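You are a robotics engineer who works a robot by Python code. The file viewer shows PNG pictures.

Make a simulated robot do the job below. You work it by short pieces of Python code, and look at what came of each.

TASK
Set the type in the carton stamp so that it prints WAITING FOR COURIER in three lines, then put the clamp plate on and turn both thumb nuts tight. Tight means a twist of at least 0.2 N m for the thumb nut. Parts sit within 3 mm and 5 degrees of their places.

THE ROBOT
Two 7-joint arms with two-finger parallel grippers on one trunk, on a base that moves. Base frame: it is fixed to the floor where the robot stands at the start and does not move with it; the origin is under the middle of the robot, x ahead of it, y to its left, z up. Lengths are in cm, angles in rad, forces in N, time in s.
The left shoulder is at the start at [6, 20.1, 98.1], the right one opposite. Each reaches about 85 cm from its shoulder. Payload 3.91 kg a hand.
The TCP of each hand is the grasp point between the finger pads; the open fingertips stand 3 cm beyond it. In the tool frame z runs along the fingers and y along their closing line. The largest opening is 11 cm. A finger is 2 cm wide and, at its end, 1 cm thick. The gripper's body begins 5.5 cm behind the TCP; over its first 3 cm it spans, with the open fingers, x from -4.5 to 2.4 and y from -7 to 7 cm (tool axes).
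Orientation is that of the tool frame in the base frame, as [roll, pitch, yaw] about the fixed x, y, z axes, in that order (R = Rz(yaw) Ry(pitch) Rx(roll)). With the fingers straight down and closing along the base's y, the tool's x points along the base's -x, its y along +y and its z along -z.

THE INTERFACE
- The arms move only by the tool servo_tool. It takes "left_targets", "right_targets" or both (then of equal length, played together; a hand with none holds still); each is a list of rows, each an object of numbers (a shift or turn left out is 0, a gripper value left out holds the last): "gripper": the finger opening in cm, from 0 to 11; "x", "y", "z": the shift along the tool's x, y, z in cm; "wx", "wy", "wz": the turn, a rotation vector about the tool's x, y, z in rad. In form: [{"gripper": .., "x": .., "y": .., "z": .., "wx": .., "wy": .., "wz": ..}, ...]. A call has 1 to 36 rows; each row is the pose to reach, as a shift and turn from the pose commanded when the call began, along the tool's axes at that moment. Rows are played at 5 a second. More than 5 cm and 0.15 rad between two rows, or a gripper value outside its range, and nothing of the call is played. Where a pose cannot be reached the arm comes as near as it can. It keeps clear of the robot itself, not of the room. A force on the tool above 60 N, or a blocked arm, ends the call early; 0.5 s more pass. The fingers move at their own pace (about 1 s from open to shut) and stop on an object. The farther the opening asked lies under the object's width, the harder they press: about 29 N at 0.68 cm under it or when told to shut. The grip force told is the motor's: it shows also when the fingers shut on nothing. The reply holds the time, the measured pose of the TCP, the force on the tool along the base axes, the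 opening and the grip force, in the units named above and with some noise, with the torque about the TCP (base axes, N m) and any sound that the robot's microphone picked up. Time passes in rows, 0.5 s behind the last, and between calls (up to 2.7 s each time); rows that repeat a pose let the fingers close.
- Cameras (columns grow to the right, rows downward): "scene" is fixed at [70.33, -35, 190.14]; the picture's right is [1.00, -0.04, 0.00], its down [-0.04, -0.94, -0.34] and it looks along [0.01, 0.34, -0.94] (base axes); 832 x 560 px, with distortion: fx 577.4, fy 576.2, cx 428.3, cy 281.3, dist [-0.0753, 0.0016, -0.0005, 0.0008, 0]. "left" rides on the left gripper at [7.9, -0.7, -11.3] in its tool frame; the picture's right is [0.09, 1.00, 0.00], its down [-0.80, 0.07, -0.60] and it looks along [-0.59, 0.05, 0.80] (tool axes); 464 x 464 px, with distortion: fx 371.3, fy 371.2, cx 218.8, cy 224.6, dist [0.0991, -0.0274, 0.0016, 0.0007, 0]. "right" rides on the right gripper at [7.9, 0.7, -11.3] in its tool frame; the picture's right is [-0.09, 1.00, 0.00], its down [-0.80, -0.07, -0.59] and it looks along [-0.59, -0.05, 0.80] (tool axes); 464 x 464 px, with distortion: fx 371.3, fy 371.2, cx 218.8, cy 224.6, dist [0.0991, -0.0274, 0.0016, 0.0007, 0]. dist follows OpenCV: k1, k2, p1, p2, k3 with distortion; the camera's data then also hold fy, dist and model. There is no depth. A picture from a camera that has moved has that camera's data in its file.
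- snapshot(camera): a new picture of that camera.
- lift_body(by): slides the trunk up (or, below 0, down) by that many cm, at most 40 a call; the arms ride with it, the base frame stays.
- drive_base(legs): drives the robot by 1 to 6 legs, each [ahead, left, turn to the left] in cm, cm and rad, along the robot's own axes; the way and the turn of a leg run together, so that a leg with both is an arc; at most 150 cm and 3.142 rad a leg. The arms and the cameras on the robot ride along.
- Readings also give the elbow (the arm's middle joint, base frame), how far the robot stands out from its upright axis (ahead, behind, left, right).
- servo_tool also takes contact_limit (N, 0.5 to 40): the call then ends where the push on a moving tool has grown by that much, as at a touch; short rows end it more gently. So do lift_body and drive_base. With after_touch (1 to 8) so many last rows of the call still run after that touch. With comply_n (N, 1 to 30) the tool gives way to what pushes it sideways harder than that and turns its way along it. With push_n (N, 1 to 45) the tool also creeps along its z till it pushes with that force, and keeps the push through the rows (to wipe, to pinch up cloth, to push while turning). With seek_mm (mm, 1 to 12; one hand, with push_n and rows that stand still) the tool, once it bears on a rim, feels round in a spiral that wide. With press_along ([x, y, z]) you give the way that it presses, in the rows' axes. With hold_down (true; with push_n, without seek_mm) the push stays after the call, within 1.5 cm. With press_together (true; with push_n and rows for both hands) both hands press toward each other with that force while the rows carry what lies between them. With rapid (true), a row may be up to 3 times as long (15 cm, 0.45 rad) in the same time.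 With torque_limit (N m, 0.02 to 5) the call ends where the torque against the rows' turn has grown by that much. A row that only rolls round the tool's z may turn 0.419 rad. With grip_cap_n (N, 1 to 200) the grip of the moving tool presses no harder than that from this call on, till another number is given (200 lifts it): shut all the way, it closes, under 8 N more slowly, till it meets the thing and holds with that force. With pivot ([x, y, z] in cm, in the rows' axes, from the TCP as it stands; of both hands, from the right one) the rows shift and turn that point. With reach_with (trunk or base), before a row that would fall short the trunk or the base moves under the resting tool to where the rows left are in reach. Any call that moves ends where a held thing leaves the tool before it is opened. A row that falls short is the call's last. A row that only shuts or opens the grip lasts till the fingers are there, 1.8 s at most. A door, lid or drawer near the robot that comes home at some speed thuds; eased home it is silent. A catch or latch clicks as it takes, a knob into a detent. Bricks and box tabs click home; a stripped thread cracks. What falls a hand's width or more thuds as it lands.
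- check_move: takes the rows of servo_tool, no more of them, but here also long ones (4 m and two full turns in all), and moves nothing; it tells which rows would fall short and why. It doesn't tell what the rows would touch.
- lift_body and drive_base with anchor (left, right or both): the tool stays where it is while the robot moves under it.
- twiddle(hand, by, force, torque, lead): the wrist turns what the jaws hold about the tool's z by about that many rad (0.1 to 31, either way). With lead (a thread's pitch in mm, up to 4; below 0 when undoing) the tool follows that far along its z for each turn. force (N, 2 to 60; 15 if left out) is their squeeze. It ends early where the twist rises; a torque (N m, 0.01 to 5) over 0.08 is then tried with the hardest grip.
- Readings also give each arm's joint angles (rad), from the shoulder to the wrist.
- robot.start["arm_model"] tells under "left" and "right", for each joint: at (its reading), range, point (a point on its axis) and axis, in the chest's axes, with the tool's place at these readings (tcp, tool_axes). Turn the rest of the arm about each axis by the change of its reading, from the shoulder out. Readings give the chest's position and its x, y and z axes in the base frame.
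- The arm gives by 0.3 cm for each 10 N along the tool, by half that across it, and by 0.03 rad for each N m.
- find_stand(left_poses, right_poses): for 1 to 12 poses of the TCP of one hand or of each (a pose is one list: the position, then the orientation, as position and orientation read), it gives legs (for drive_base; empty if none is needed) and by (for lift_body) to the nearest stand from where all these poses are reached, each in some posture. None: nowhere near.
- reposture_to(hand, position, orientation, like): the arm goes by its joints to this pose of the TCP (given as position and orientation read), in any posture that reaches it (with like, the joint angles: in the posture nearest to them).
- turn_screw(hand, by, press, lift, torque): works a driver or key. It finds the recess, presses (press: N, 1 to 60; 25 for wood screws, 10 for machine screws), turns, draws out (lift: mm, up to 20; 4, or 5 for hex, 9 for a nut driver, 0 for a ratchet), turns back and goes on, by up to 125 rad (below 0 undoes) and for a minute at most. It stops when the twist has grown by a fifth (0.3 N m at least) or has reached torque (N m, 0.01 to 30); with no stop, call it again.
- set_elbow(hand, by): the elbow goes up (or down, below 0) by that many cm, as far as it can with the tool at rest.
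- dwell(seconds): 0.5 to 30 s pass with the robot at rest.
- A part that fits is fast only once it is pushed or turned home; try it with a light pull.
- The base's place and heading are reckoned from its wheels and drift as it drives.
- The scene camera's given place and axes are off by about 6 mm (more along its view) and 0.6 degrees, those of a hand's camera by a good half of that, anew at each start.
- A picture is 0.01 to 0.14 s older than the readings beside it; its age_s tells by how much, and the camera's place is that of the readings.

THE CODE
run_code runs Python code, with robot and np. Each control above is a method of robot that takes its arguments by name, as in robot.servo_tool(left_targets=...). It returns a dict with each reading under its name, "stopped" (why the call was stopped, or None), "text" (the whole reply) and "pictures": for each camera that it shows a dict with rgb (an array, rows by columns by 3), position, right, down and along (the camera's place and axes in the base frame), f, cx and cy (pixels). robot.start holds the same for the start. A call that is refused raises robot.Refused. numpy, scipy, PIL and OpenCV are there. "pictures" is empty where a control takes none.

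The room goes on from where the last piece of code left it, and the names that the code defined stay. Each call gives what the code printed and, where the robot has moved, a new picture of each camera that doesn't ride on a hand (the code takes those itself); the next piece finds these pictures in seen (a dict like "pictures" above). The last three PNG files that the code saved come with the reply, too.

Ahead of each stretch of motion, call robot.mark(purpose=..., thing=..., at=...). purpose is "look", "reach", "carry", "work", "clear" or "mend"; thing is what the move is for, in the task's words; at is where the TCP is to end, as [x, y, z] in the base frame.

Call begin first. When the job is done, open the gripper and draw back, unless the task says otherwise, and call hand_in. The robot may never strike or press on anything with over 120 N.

Request:
begin()

```text
The code runs in /workdir/runs/start0.
clock: 0.0
left_position: [37.11, 6.72, 117.61]
left_orientation: [-3.141, -0.003, -3.14]
left_force: [0.5, 0.2, -0.3]
left_torque: [-0.01, 0.02, 0.0]
left_grip_width: 11.01
left_finger_force: 0.0
left_joint angles: [-0.557, 0.284, 0.199, 1.274, -0.319, 1.822, 0.712]
left_elbow: [13.95, 26.45, 130.29]
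right_position: [37.16, -24.55, 118.53]
right_orientation: [-3.141, -0.001, 3.14]
right_force: [0.4, -0.3, -0.2]
right_torque: [-0.03, -0.01, -0.03]
right_grip_width: 10.98
right_finger_force: 0.0
right_joint angles: [0.017, 0.061, 0.354, 1.309, -0.368, 1.873, 0.244]
right_elbow: [8.16, -31.67, 129.63]
trunk travel left (down, up): [-42.5, 16.5]
robot x, y, heading: [0.11, 0.21, 0.001]
stands out: [42.4, 28.7, 34.5, 38.9]
chest position: [0.08, -0.05, 98.16]
chest axes: [[1.0, 0.0, -0.0013], [0.0, 1.0, 0.0004], [0.0013, -0.0004, 1.0]]
at 0 s; pictures: scene
```

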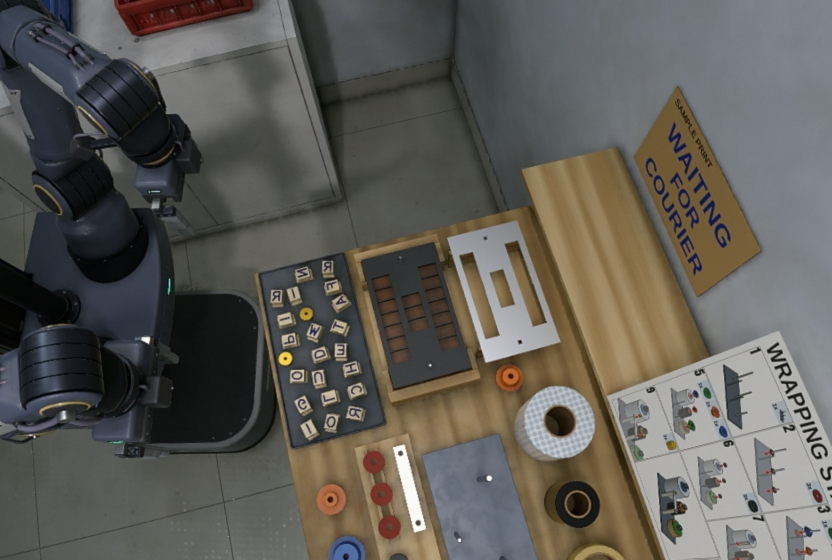

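```python
import cv2, json
from PIL import Image
print(robot.start.keys())
print(robot.start['pictures'].keys())
p=robot.start['pictures']['scene']
print({k:v for k,v in p.items() if k!='rgb'})
print(robot.start['arm_model'])
im=Image.fromarray(p['rgb'])
im.crop((240,200,600,460)).resize((1440,1040),Image.LANCZOS).save('a.png')
l=robot.snapshot(camera='left'); r=robot.snapshot(camera='right')
print(l.keys()); print(l['text'])
Image.fromarray(np.hstack([l['pictures']['left']['rgb'],r['pictures']['right']['rgb']])).save('b.png')
print({k:v for k,v in l['pictures']['left'].items() if k!='rgb'})
```

```text
dict_keys(['stopped', 'text', 'clock', 'left_position', 'left_orientation', 'left_force', 'left_torque', 'left_grip_width', 'left_finger_force', 'left_joint angles', 'left_elbow', 'right_position', 'right_orientation', 'right_force', 'right_torque', 'right_grip_width', 'right_finger_force', 'right_joint angles', 'right_elbow', 'trunk travel left (down, up)', 'robot x, y, heading', 'stands out', 'chest position', 'chest axes', 'pictures', 'arm_model'])
dict_keys(['scene', 'right', 'left'])
{'position': array([ 70.33, -35.  , 190.14]), 'right': array([ 0.9991, -0.0425,  0.    ]), 'down': array([-0.04  , -0.9395, -0.3403]), 'along': array([ 0.0145,  0.34  , -0.9403]), 'f': 577.4, 'cx': 428.3, 'cy': 281.3, 'fy': 576.2, 'dist': array([-0.0753,  0.0016, -0.0005,  0.0008,  0.    ]), 'model': 'radial', 'age_s': 0.102}
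{'left': {'at': [-0.55641, 0.28519, 0.19932, 1.27444, -0.3187, 1.82177, 0.7114], 'range': [[-2.25147, 2.25147], [-1.46608, 2.05949], [-2.56563, 2.56563], [0.03491, 2.6529], [-2.86234, 2.86234], [-2.00713, 2.00713], [-3.00197, 3.00197]], 'point': [[5.89, 14.65, -15.09], [5.87, 20.18, 0.02], [8.28, 22.1, 9.68], [13.91, 26.6, 32.22], [21.23, 20.28, 34.71], [36.79, 6.87, 40.01], [36.8, 6.86, 33.01]], 'axis': [[-0.0012, 0.3433, 0.9393], [0.5285, 0.7975, -0.2908], [-0.2376, -0.1899, -0.9526], [0.6794, 0.6684, -0.3027], [-0.7333, 0.6324, -0.2497], [0.6529, 0.7574, 0.0007], [-0.0016, 0.0004, 1.0]], 'slides': [False, False, False, False, False, False, False], 'tcp': [36.82, 6.86, 19.51], 'tool_axes': [[-1.0, 0.0, -0.0016], [0.0, 1.0, -0.0004], [0.0016, -0.0004, -1.0]]}, 'right': {'at': [0.01798, 0.06161, 0.3536, 1.3097, -0.36879, 1.87239, 0.24504], 'range': [[-2.25147, 2.25147], [-1.46608, 2.05949], [-2.56563, 2.56563], [0.03491, 2.6529], [-2.86234, 2.86234], [-2.00713, 2.00713], [-3.00197, 3.00197]], 'point': [[5.89, -14.59, -15.08], [5.87, -20.1, 0.04], [6.49, -23.58, 9.54], [7.92, -31.69, 31.72], [17.16, -29.4, 34.72], [36.81, -24.53, 41.07], [36.83, -24.53, 34.07]], 'axis': [[0.0012, 0.3425, -0.9395], [0.0175, 0.9394, 0.3425], [0.0604, -0.3429, 0.9374], [-0.3293, 0.8797, 0.343], [0.926, 0.2297, 0.2997], [-0.2405, 0.9706, -0.0009], [0.0029, -0.0002, -1.0]], 'slides': [False, False, False, False, False, False, False], 'tcp': [36.87, -24.53, 20.57], 'tool_axes': [[-1.0, 0.0022, -0.0029], [0.0022, 1.0, -0.0002], [0.0029, -0.0002, -1.0]]}}
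dict_keys(['stopped', 'text', 'taken', 'pictures'])
taken
{'position': array([ 29.35,   6.07, 128.77]), 'right': array([-0.09  ,  0.9959,  0.0014]), 'down': array([0.8015, 0.0716, 0.5937]), 'along': array([ 0.5913,  0.0545, -0.8047]), 'f': 371.3, 'cx': 218.8, 'cy': 224.6, 'fy': 371.2, 'dist': array([ 0.0991, -0.0274,  0.0016,  0.0007,  0.    ]), 'model': 'radial', 'age_s': 0.03}
at 0 s; pictures: a.png, b.png
```

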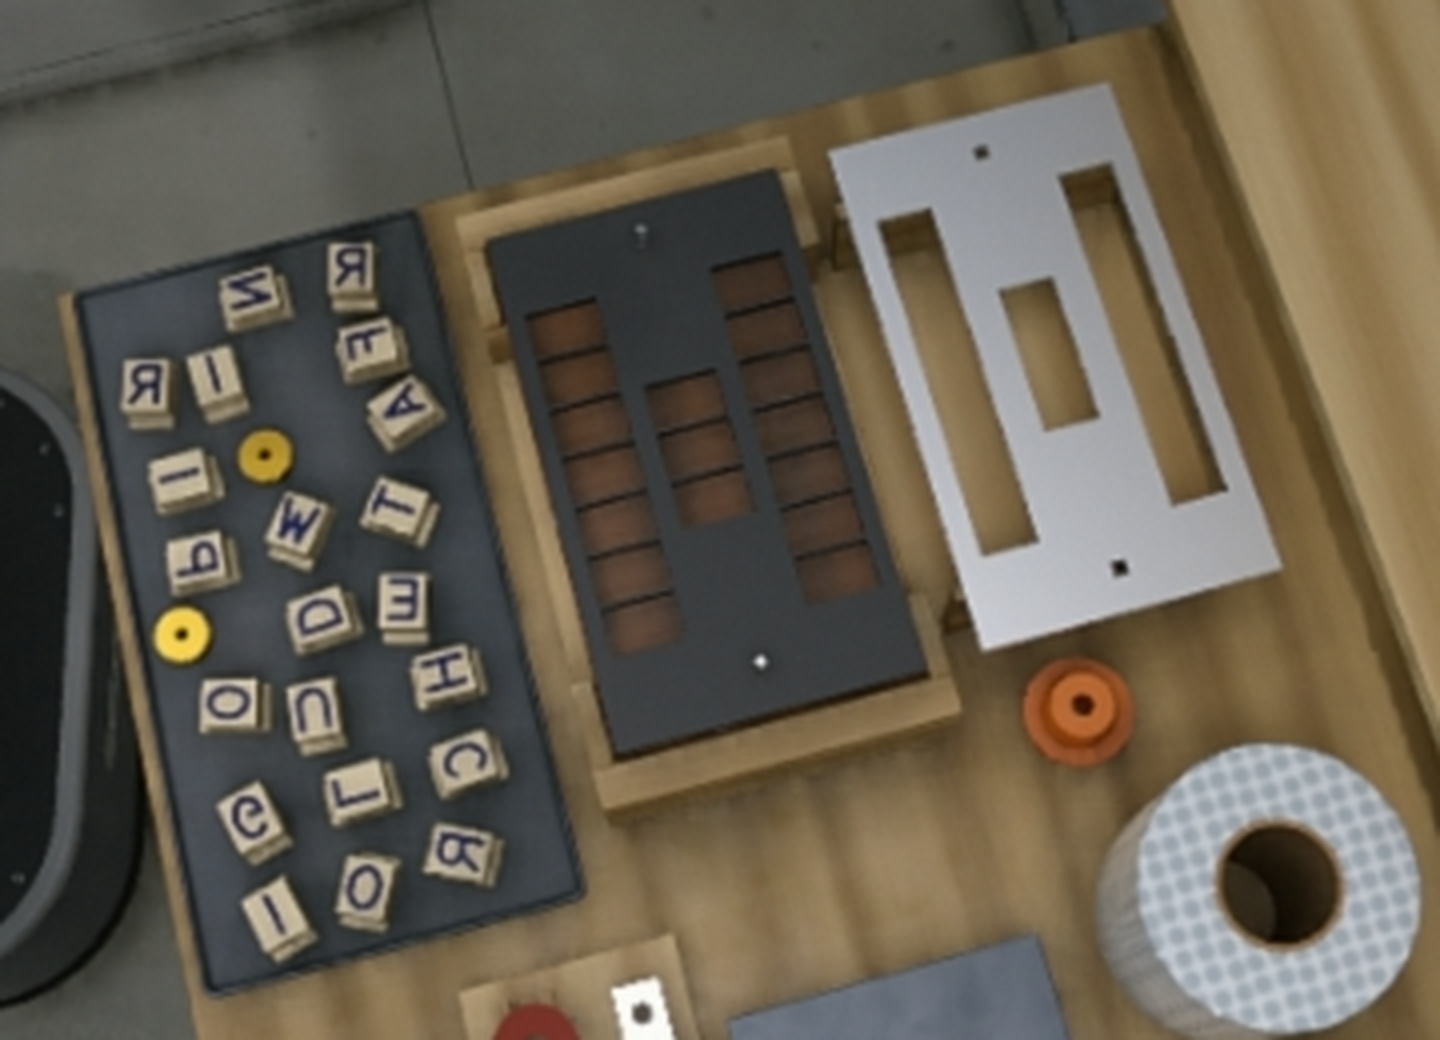

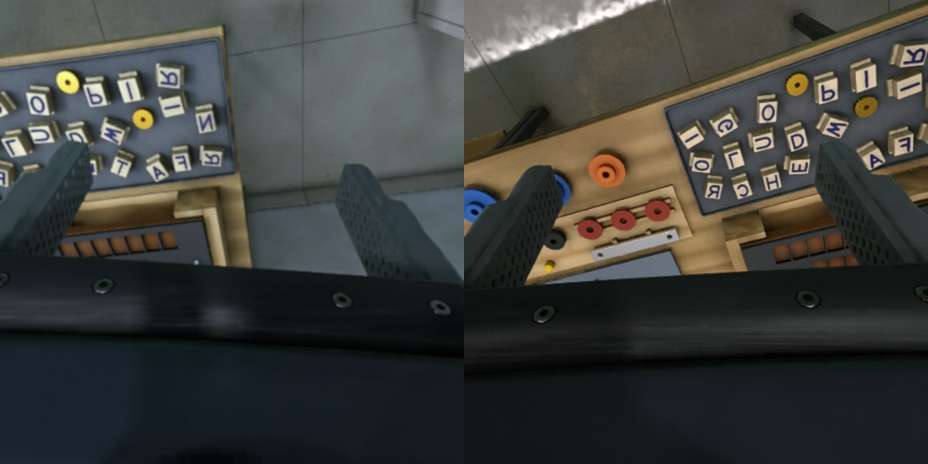

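```python
def avg(cam,n=6):
    ps=[robot.snapshot(camera=cam)['pictures'][cam] for _ in range(n)]
    p=dict(ps[-1]); p['rgb']=np.mean([q['rgb'].astype(float) for q in ps],0).round().astype(np.uint8)
    p['position']=np.mean([q['position'] for q in ps],0)
    for k in('right','down','along'): p[k]=np.mean([q[k] for q in ps],0)
    return p
S0=avg('scene'); L0=avg('left'); R0=avg('right')
def crop(p,box,s,fn):
    im=Image.fromarray(p['rgb'] if isinstance(p,dict) else p).crop(box); im=im.resize((int(im.width*s),int(im.height*s)),Image.BICUBIC); im.save(fn); return im
crop(L0,(0,0,260,280),4,'a.png'); crop(R0,(180,0,464,280),4,'b.png'); crop(S0,(250,240,400,460),5,'c.png')
for p in (L0,R0): print({k:v for k,v in p.items() if k!='rgb'})
```

```text
{'position': array([ 29.35,   6.07, 128.77]), 'right': array([-0.09  ,  0.9959,  0.0014]), 'down': array([0.8015, 0.0716, 0.5937]), 'along': array([ 0.5913,  0.0545, -0.8047]), 'f': 371.3, 'cx': 218.8, 'cy': 224.6, 'fy': 371.2, 'dist': array([ 0.0991, -0.0274,  0.0016,  0.0007,  0.    ]), 'model': 'radial', 'age_s': 0.03}
{'position': array([ 29.28, -23.92, 129.72]), 'right': array([ 8.980e-02,  9.959e-01, -8.000e-04]), 'down': array([ 0.8004, -0.0717,  0.5951]), 'along': array([ 0.5927, -0.0541, -0.8036]), 'f': 371.3, 'cx': 218.8, 'cy': 224.6, 'fy': 371.2, 'dist': array([ 0.0991, -0.0274,  0.0016,  0.0007,  0.    ]), 'model': 'radial', 'age_s': 0.031}
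at 0 s; pictures: a.png, b.png, c.png
```

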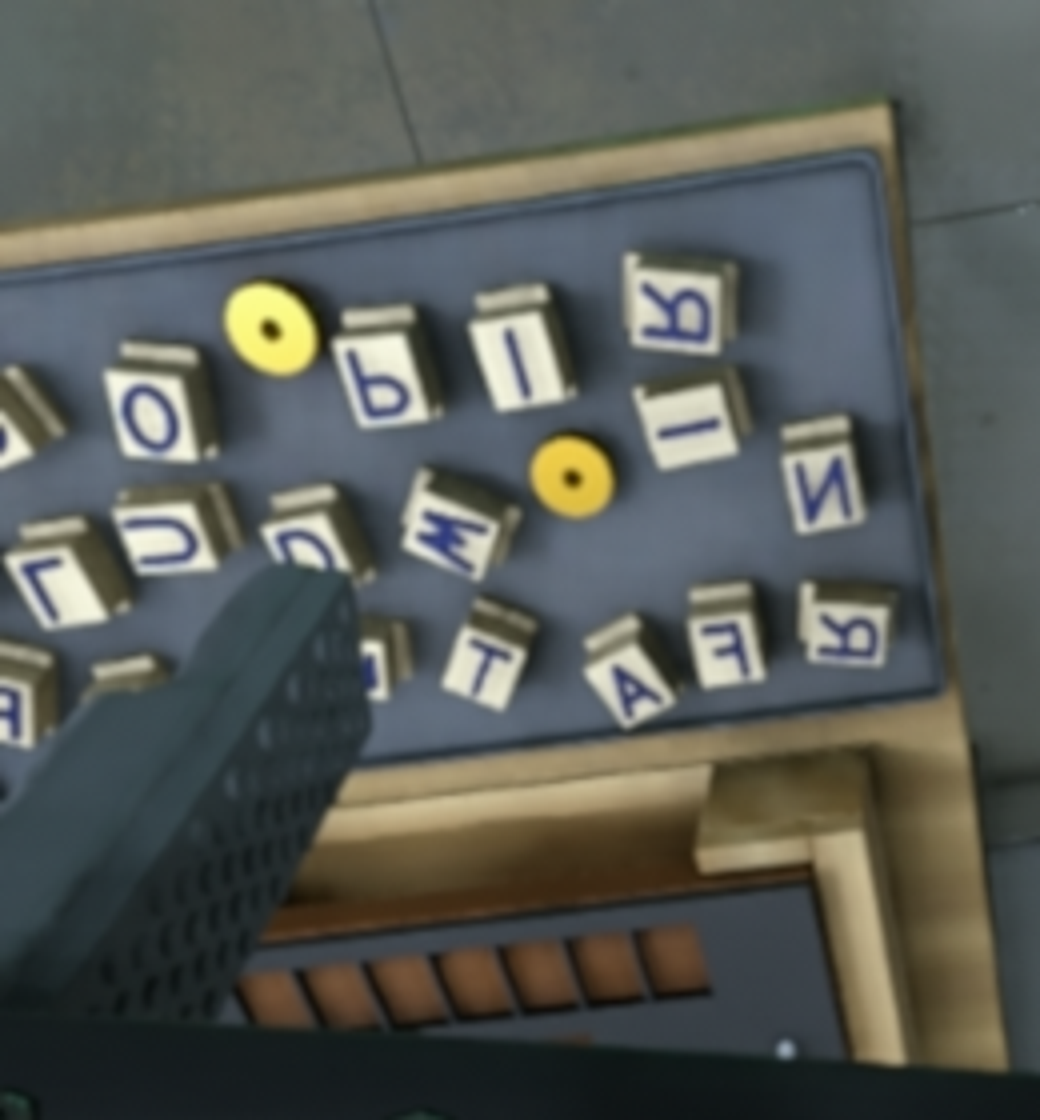

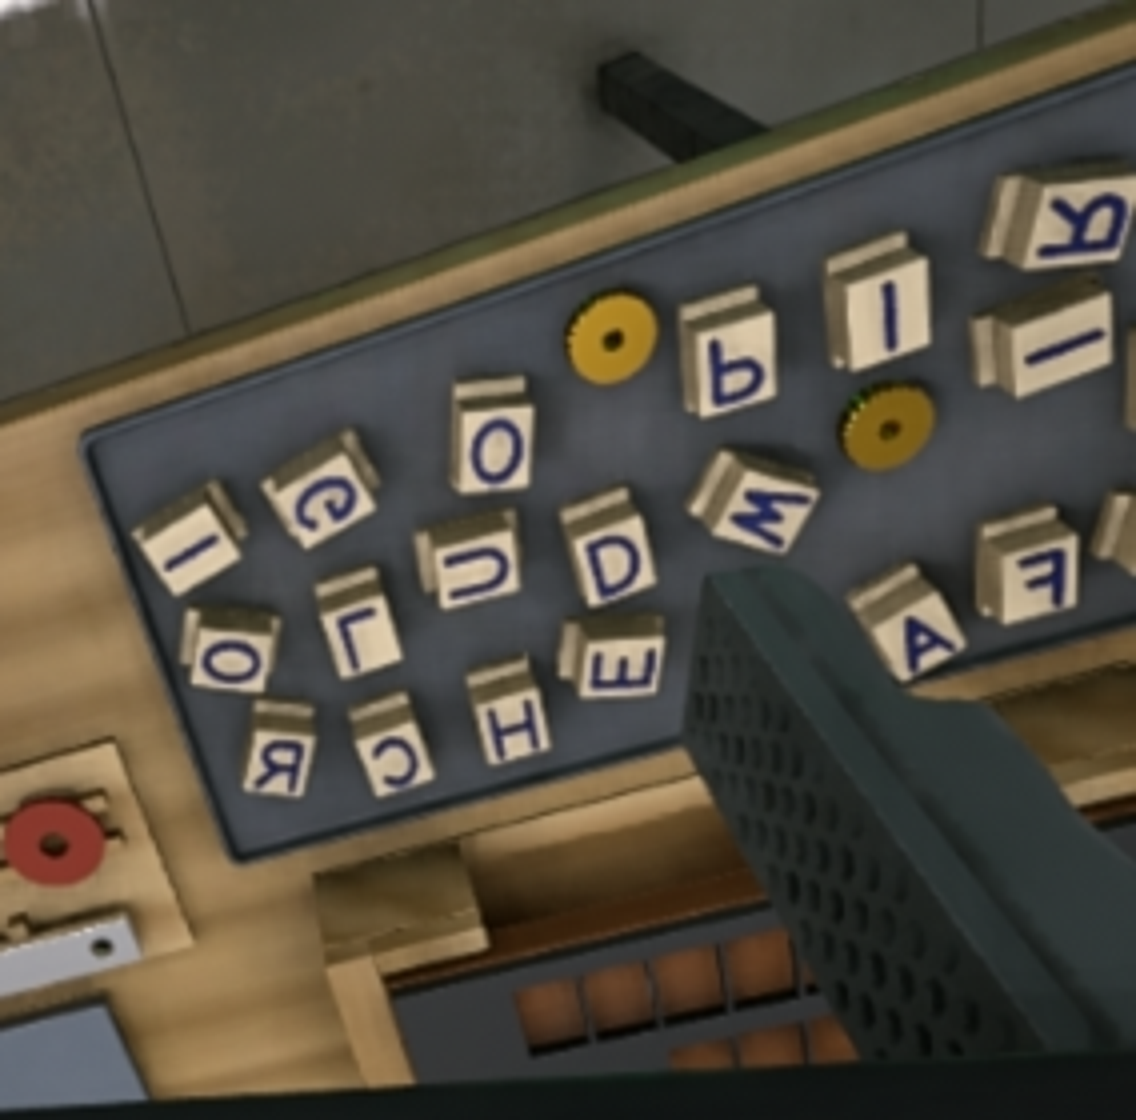

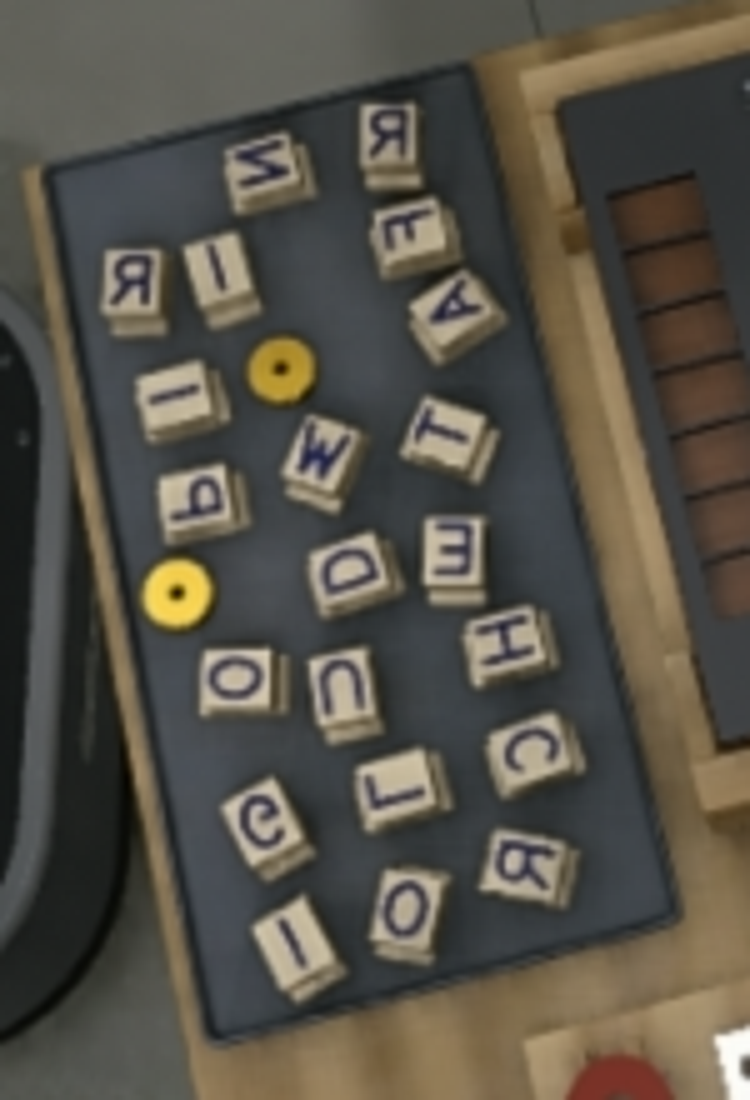

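```python
from scipy.spatial.transform import Rotation as Rot
from scipy.optimize import least_squares
def Kd(p): return np.array([[p['f'],0,p['cx']],[0,p['fy'],p['cy']],[0,0,1.]]), np.array(p['dist'],float)
def Rc(p):
    M=np.array([p['right'],p['down'],p['along']],float)
    U,_,Vt=np.linalg.svd(M); return U@Vt
def proj(p,P):
    P=np.atleast_2d(np.asarray(P,float)); Q=(P-p['position'])@Rc(p).T
    x=Q[:,0]/Q[:,2]; y=Q[:,1]/Q[:,2]; k1,k2,p1,p2,k3=p['dist']; r2=x*x+y*y
    g=1+k1*r2+k2*r2*r2+k3*r2**3
    xd=x*g+2*p1*x*y+p2*(r2+2*x*x); yd=y*g+p1*(r2+2*y*y)+2*p2*x*y
    return np.c_[xd*p['f']+p['cx'],yd*p['fy']+p['cy']]
def ray(p,uv):
    K,d=Kd(p); n=cv2.undistortPointsIter(np.asarray(uv,float).reshape(-1,1,2),K,d,None,None,(3,50,1e-9)).reshape(-1,2)
    v=np.c_[n,np.ones(len(n))]@Rc(p); return v/np.linalg.norm(v,axis=1,keepdims=True)
def onz(p,uv,z):
    v=ray(p,uv); t=(z-p['position'][2])/v[:,2]; return p['position']+v*t[:,None]
def tri(obs):
    A=np.zeros((3,3)); b=np.zeros(3)
    for p,uv in obs:
        v=ray(p,uv)[0]; M=np.eye(3)-np.outer(v,v); A+=M; b+=M@p['position']
    X=np.linalg.solve(A,b); return X,[np.round(proj(p,X)[0]-uv,1) for p,uv in obs]
def c2(u,v,x0,y0,s): return np.array([x0+(u+.5)/s-.5,y0+(v+.5)/s-.5])
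np.set_printoptions(precision=3,suppress=True,linewidth=160)
pts={'nut1':((177,592),(271,328),(613,340)),'nut2':((281,369),(572,477),(890,429)),
'O1':((234,679),(150,420),(497,451)),'I1':((174,396),(517,363),(889,316)),'I2':((216,268),(689,429),(1064,345))}
for k,(s,l,r) in pts.items():
    o=[(S0,c2(*s,250,240,5)),(L0,c2(*l,0,0,4)),(R0,c2(*r,180,0,4))]
    print(k,tri(o),tri(o[1:])[0])
```

```text
nut1 (array([ 44.16 , -10.777,  82.136]), [array([0.9, 2. ]), array([-1.1,  0.3]), array([ 4.3, -1.8])]) [ 44.532 -11.015  81.136]
nut2 (array([47.863, -2.013, 82.095]), [array([0.6, 1.9]), array([-0.1,  0.8]), array([ 3.8, -1.6])]) [48.171 -2.125 81.373]
O1 (array([ 46.777, -14.369,  83.407]), [array([1.1, 1.5]), array([-1.9, -0.4]), array([ 3.9, -1.5])]) [ 47.261 -14.632  82.353]
I1 (array([44.018, -3.299, 83.322]), [array([0.7, 1.9]), array([-0.4,  0.3]), array([ 4.2, -1.6])]) [44.303 -3.415 82.565]
I2 (array([45.456,  1.836, 83.347]), [array([0.7, 2. ]), array([0.1, 0.4]), array([ 4.2, -1.3])]) [45.718  1.759 82.681]
at 0 s; pictures: none, as the robot has not moved
```

```python
def ortho(p,z,c,w,h,s,ang=0.0):
    # view from robot: picture up = direction ang (about z from +x), picture right = to the right
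    u=np.array([np.cos(ang),np.sin(ang)]); r=np.array([np.sin(ang),-np.cos(ang)])
    W=int(w*s);H=int(h*s)
    jj,ii=np.meshgrid(np.arange(W),np.arange(H))
    XY=np.array(c)[None,:2]+((jj.ravel()-(W-1)/2)/s)[:,None]*r-((ii.ravel()-(H-1)/2)/s)[:,None]*u
    uv=proj(p,np.c_[XY,np.full(len(XY),z)]).astype(np.float32)
    im=cv2.remap(p['rgb'],uv[:,0].reshape(H,W),uv[:,1].reshape(H,W),cv2.INTER_CUBIC)
    def back(x,y): return np.array(c[:2])+(x-(W-1)/2)/s*r-(y-(H-1)/2)/s*u
    def fwd(P): d=np.asarray(P)[...,:2]-np.array(c[:2]); return np.stack([d@r*s+(W-1)/2,-(d@u)*s+(H-1)/2],-1)
    return im,back,fwd
im,bk,fw=ortho(S0,83,(67,-6),56,60,22,0.2)
Image.fromarray(im).save('a.png')
crop(S0,(340,220,580,420),5,'b.png')
crop(S0,(500,60,832,400),3,'c.png')
```

```text
at 0 s; pictures: a.png, b.png, c.png
```

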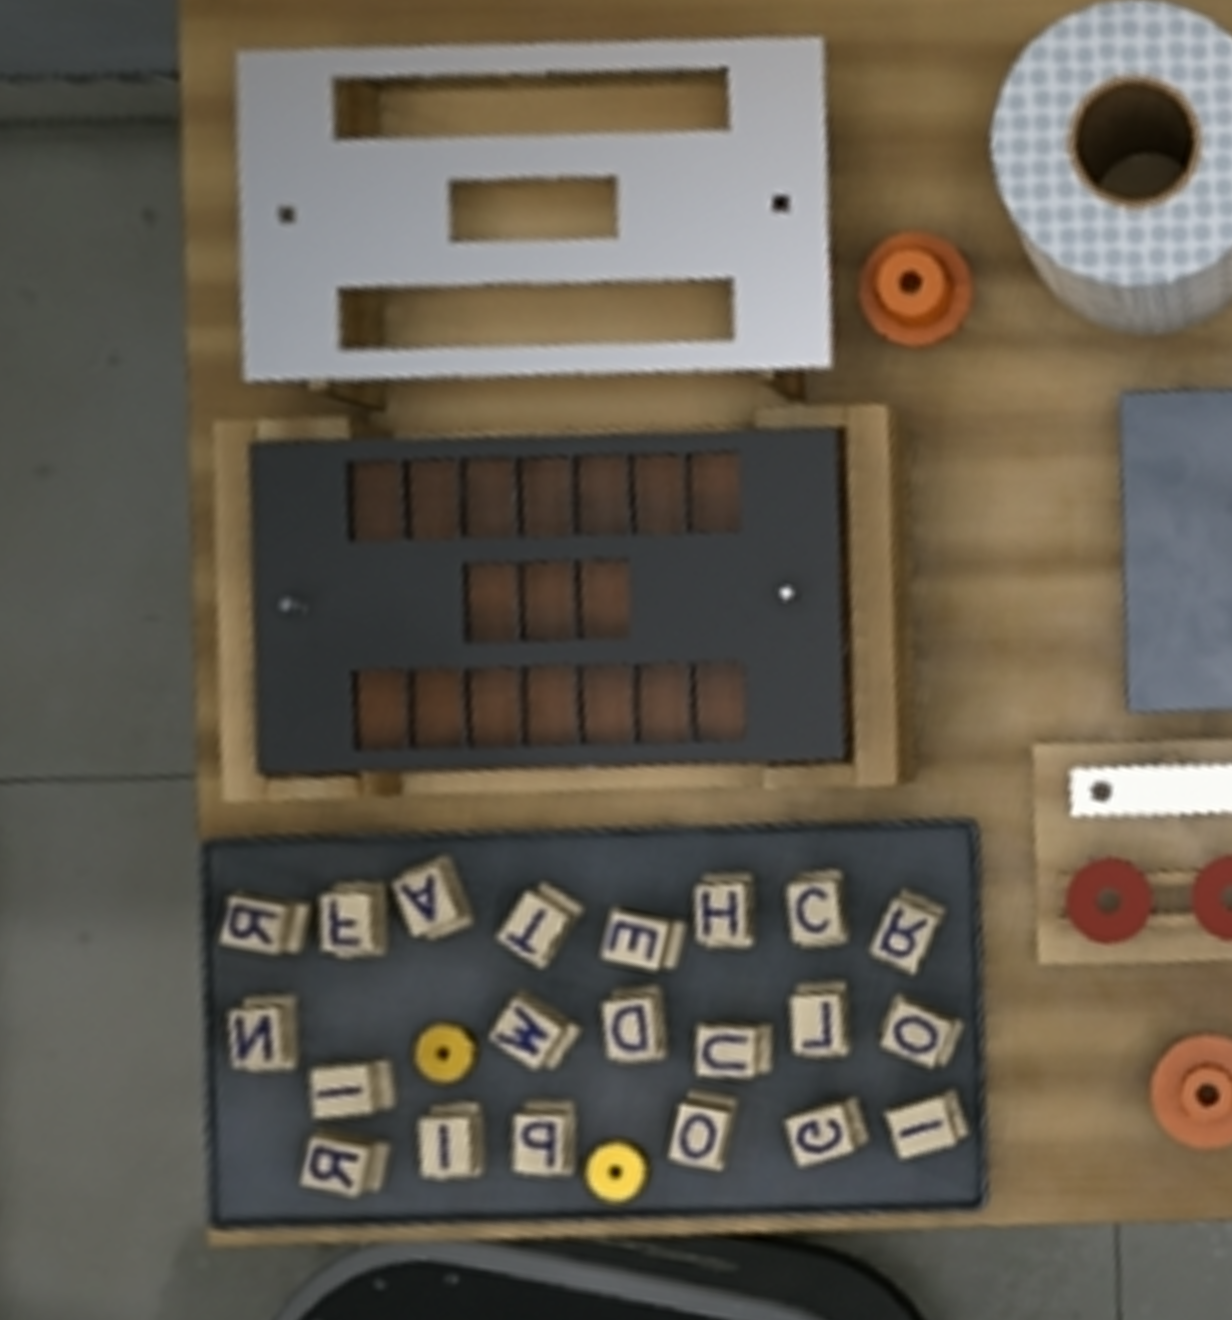

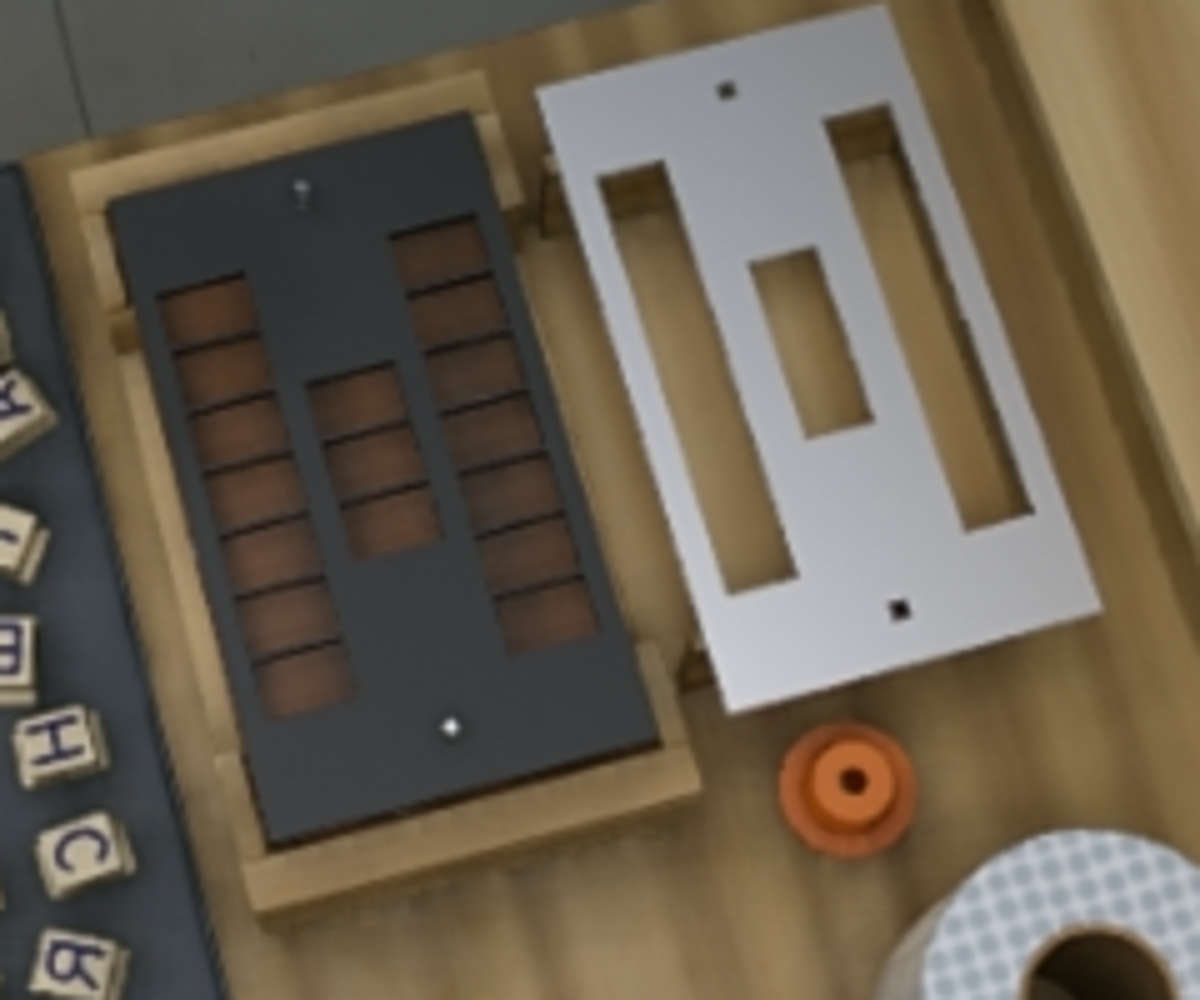

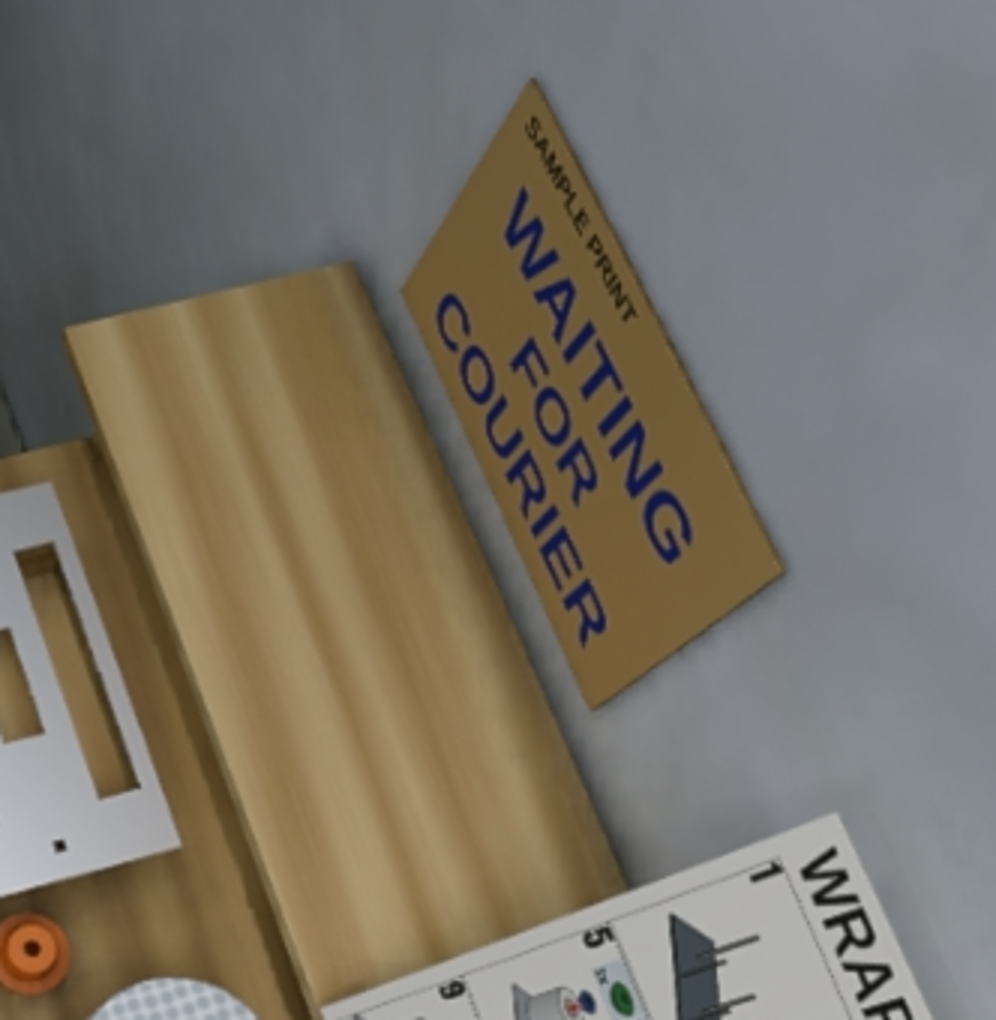

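```python
def gam(p,g=0.6):
    return (255*(p['rgb']/255.)**g).astype(np.uint8)
crop(gam(L0),(50,170,260,280),6,'a.png'); crop(gam(R0),(240,160,464,280),6,'b.png'); crop(gam(S0),(345,230,495,415),6,'c.png')
```

```text
at 0 s; pictures: a.png, b.png, c.png
```

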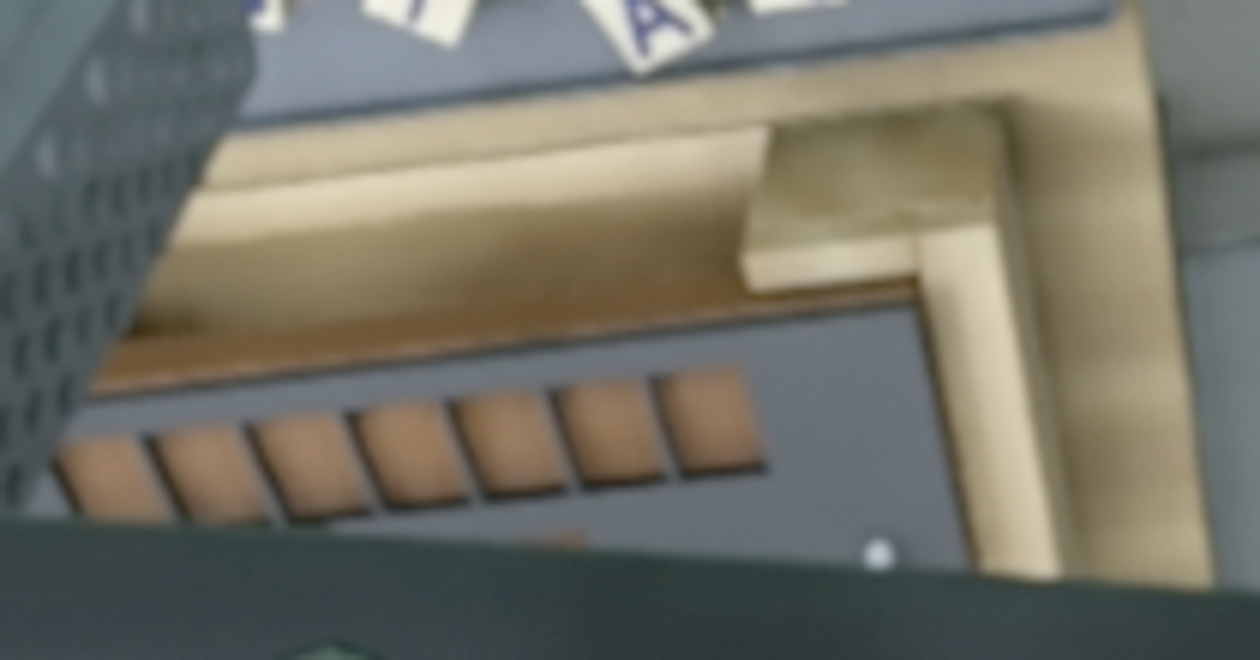

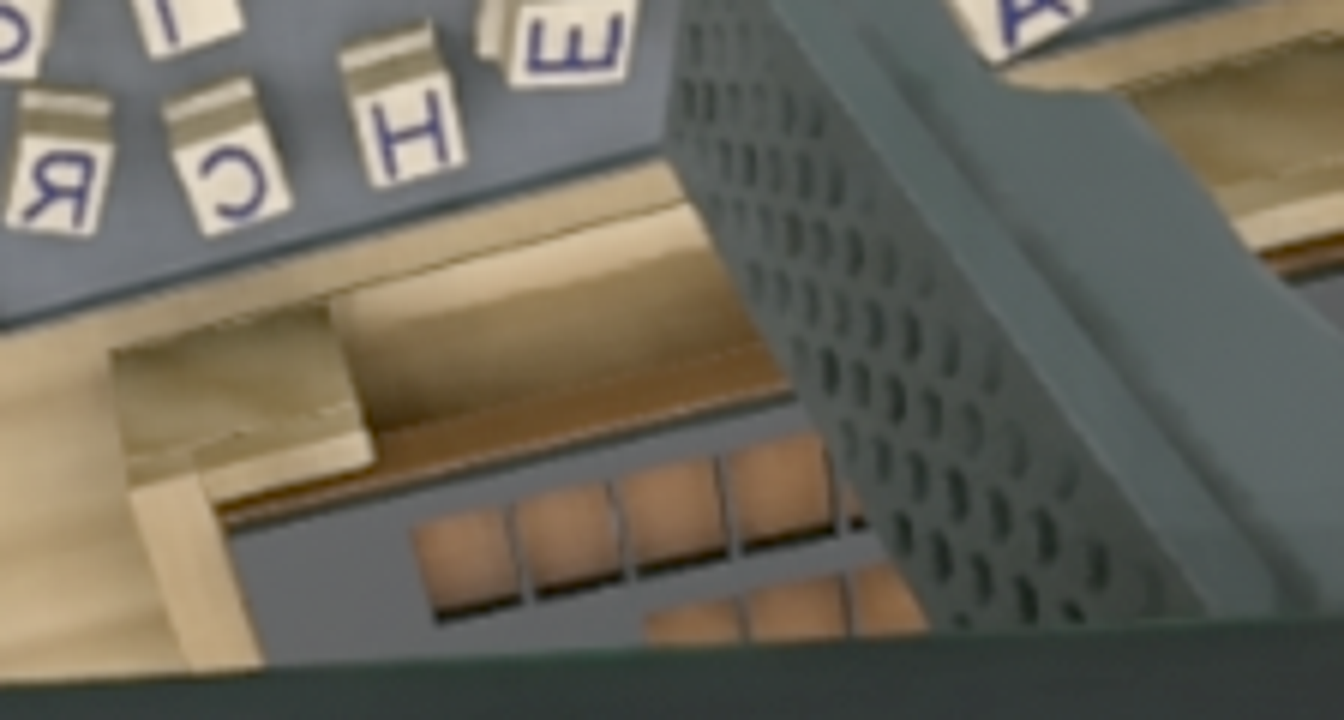

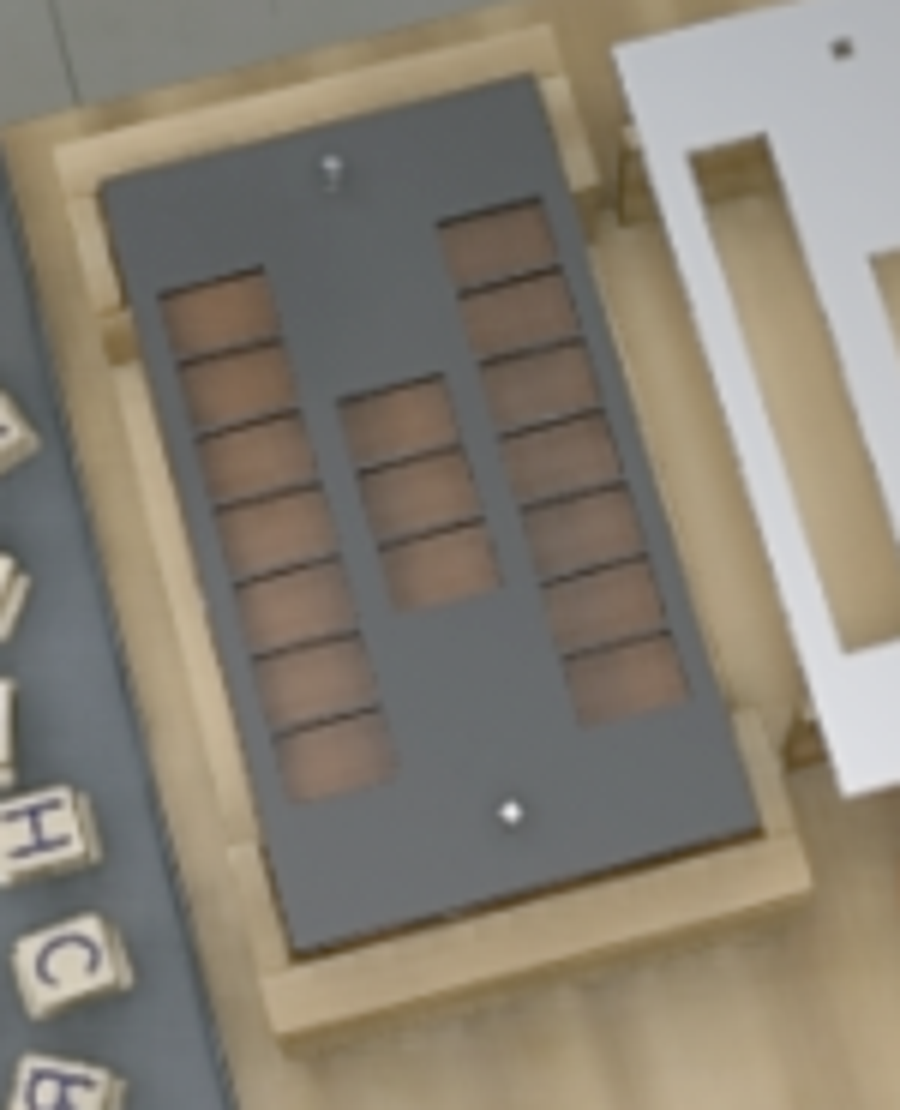

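```python
obs={}
for k,(s,l,r) in pts.items():
    obs[k]=[(0,c2(*s,250,240,5)),(1,c2(*l,0,0,4)),(2,c2(*r,180,0,4))]
Sx=lambda u,v:(0,c2(u,v,345,230,6)); Lx=lambda u,v:(1,c2(u,v,50,170,6)); Rx=lambda u,v:(2,c2(u,v,240,160,6))
S5=lambda u,v:(0,c2(u,v,250,240,5)); L4=lambda u,v:(1,c2(u,v,0,0,4)); R4=lambda u,v:(2,c2(u,v,180,0,4))
obs['studL']=[Sx(331,165),Lx(878,553)]
obs['pkL_near']=[Sx(158,293),Lx(744,365)]
obs['pkL_far']=[Sx(264,266),Lx(769,472)]
obs['stampL']=[Sx(102,186),Lx(915,308)]
obs['cradleL']=[Sx(54,148),Lx(994,224)]
obs['pkR_near']=[Sx(291,802),Rx(410,528)]
obs['pkR_far']=[Sx(398,775),Rx(437,628)]
obs['stampR']=[Sx(295,950),Rx(230,530)]
obs['cradleR']=[Sx(274,1036),Rx(130,490)]
obs['cradleR2']=[Sx(229,847),Rx(362,428)]
obs['tableL']=[S5(22,166),L4(890,105)]
obs['I3']=[S5(293,942),R4(191,553)]
obs['O2']=[S5(406,909),R4(231,661)]
obs['H']=[S5(504,642),R4(515,729)]
obs['N']=[S5(262,166),L4(826,491)]
obs['trayR']=[S5(680,917),R4(240,862)]
obs['trayRn']=[S5(212,1045),R4(82,436)]
obs['trayLf']=[S5(470,64),L4(944,692)]
cams=[S0,L0,R0]
def pert(p,d):
    q=dict(p); M=Rc(p)@Rot.from_rotvec(d[3:]).as_matrix().T
    q['position']=p['position']+d[:3]; q['right'],q['down'],q['along']=M; return q
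keys=list(obs); X0=np.array([tri([(cams[c],uv) for c,uv in obs[k]])[0] for k in keys])
sig=np.array([[.4,.4,.7,.007,.007,.007],[.2,.2,.2,.004,.004,.004],[.2,.2,.2,.004,.004,.004]])
def res(x):
    d=x[:18].reshape(3,6); X=x[18:].reshape(-1,3); cs=[pert(c,e) for c,e in zip(cams,d)]
    r=[(d/sig).ravel()]
    for k,P in zip(keys,X):
        for c,uv in obs[k]: r.append((proj(cs[c],P)[0]-uv)/0.4)
    return np.concatenate(r)
o=least_squares(res,np.r_[np.zeros(18),X0.ravel()],loss='soft_l1')
print(o.x[:18].reshape(3,6), np.abs(o.fun[18:]).max(), o.fun[18:].std())
for k,P in zip(keys,o.x[18:].reshape(-1,3)): print(k,P)
S1,L1,R1=[pert(c,e) for c,e in zip(cams,o.x[:18].reshape(3,6))]
```

```text
[[ 0.231 -0.215 -0.237 -0.003 -0.003  0.006]
 [-0.069 -0.049  0.241 -0.001 -0.002 -0.001]
 [ 0.015  0.108 -0.184 -0.001  0.001 -0.001]] 6.10214105114153 0.7549385842512606
nut1 [ 44.397 -11.099  81.545]
nut2 [48.094 -2.26  81.585]
O1 [ 47.064 -14.69   82.815]
I1 [44.226 -3.549 82.795]
I2 [45.661  1.621 82.842]
studL [66.957  6.001 87.68 ]
pkL_near [61.472  2.482 87.455]
pkL_far [64.782  3.187 87.402]
stampL [59.675  6.359 87.162]
cradleL [57.961  8.084 86.029]
pkR_near [ 65.38  -14.088  87.722]
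pkR_far [ 68.597 -13.339  87.859]
stampR [ 65.396 -18.398  87.342]
cradleR [ 64.68  -20.759  86.406]
cradleR2 [ 63.404 -15.054  86.188]
tableL [36.84   7.084 80.225]
I3 [ 49.469 -24.553  82.915]
O2 [ 53.571 -23.469  82.866]
H [ 57.129 -13.618  83.   ]
N [47.32   5.967 82.638]
trayR [ 63.452 -23.724  80.981]
trayRn [ 46.103 -27.91   80.559]
trayLf [55.258 10.811 80.662]
at 0 s; pictures: none, as the robot has not moved
```

```python
TA=0.2317
ims=[]
for p in (S1,L1,R1):
    im,bk,fw=ortho(p,82.85,(50.7,-8.7),38,18,36,TA); ims.append(im)
Image.fromarray(ims[0]).save('a.png');Image.fromarray(ims[1]).save('b.png');Image.fromarray(ims[2]).save('c.png')
```

```text
at 0 s; pictures: a.png, b.png, c.png
```

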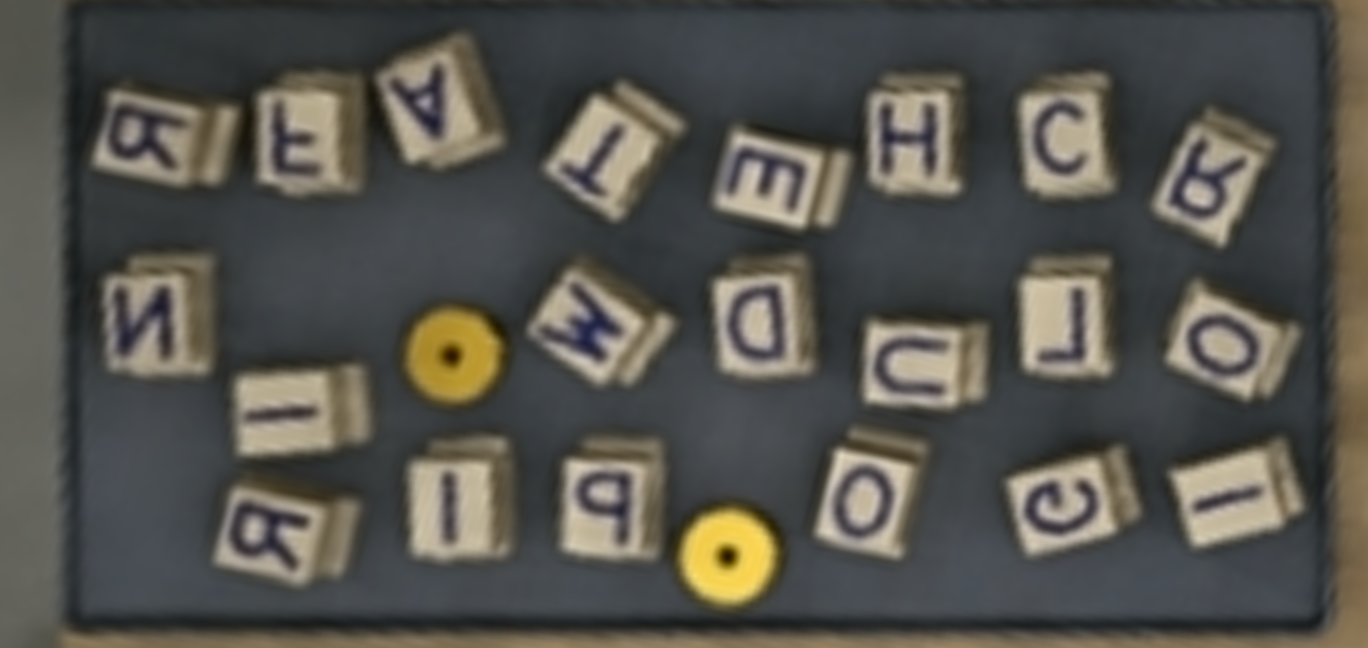

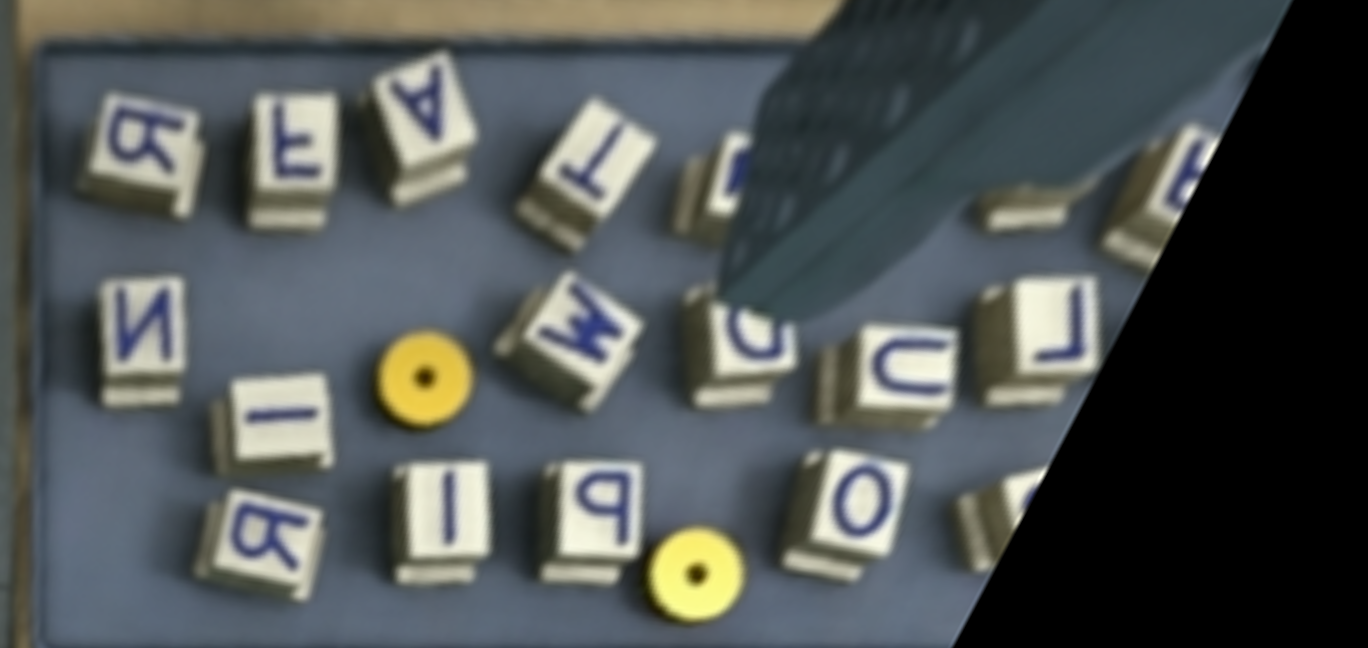

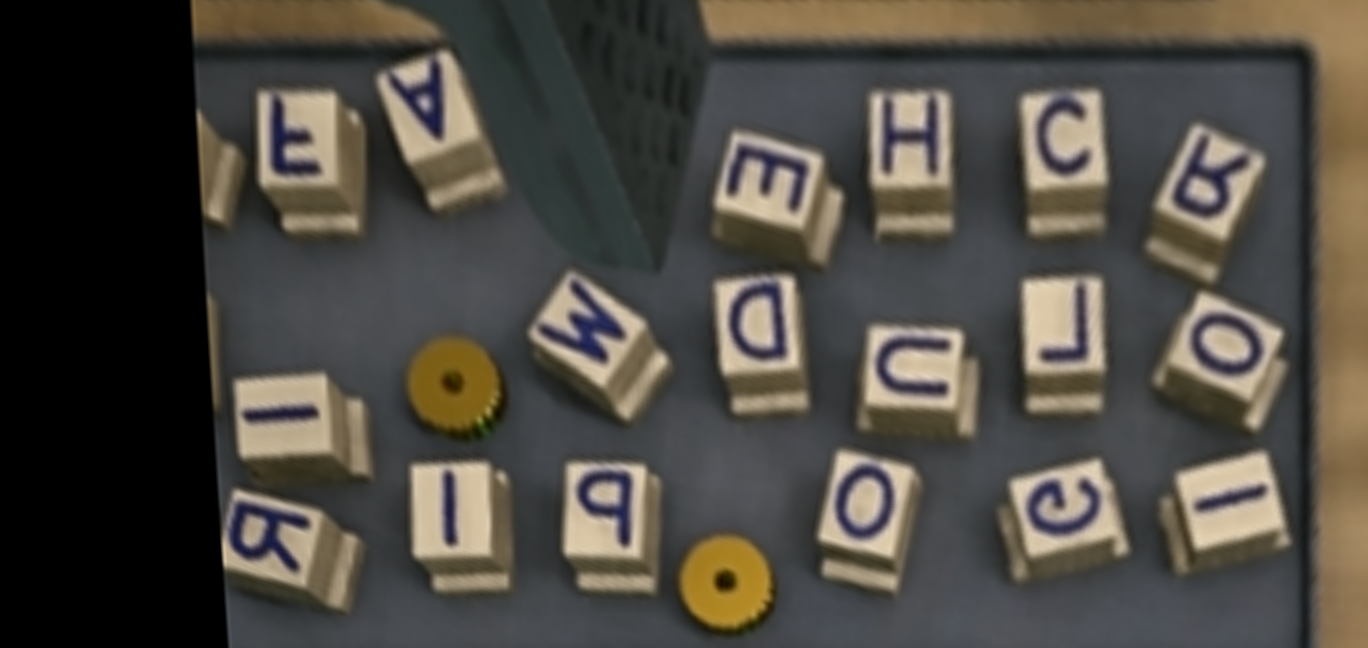

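```python
U=np.array([np.cos(TA),np.sin(TA),0]); V=np.array([-np.sin(TA),np.cos(TA),0]); Z=np.array([0,0,1.])
C0=np.array([69.46,-4.38,0])
def T(P): P=np.atleast_2d(P)-C0; return np.c_[P@U,P@V,P[:,2]]
def W(u,v,z): return C0+u*U+v*V+z*Z
print('leg foot',T(onz(R1,[c2(602,70,180,0,4),c2(635,52,180,0,4),c2(603,110,180,0,4)],0)))
for z in (0,15,25,30): print('base front',z,onz(S1,[(276,380),(262,300),(255,448),(230,292),(225,453)],z)[:,:2].round(1).tolist())
for z in (85,95,105): print('chest front',z,onz(S1,[(176,290),(160,215),(170,400)],z)[:,:2].round(1).tolist())
crop(gam(S0),(0,150,320,520),3,'a.png')
crop(gam(R0),(0,0,464,280),2.5,'b.png')
crop(gam(L0),(0,0,464,280),2.5,'c.png')
```

```text
leg foot [[-15.765  15.969   0.   ]
 [-16.104  18.406   0.   ]
 [-13.11   15.707   0.   ]]
base front 0 [[22.0, -0.2], [15.7, 27.9], [16.1, -22.1], [4.2, 31.3], [6.5, -23.4]]
base front 15 [[25.8, -3.0], [20.1, 22.9], [20.4, -23.1], [9.4, 26.0], [11.5, -24.4]]
base front 25 [[28.4, -4.8], [22.9, 19.6], [23.3, -23.8], [12.9, 22.5], [14.9, -25.0]]
base front 30 [[29.7, -5.7], [24.4, 18.0], [24.7, -24.1], [14.7, 20.8], [16.6, -25.3]]
chest front 85 [[23.1, 2.3], [17.9, 18.7], [24.2, -19.1]]
chest front 95 [[27.7, -1.3], [22.9, 13.6], [28.7, -20.6]]
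chest front 105 [[32.2, -4.9], [27.9, 8.5], [33.1, -22.1]]
at 0 s; pictures: a.png, b.png, c.png
```

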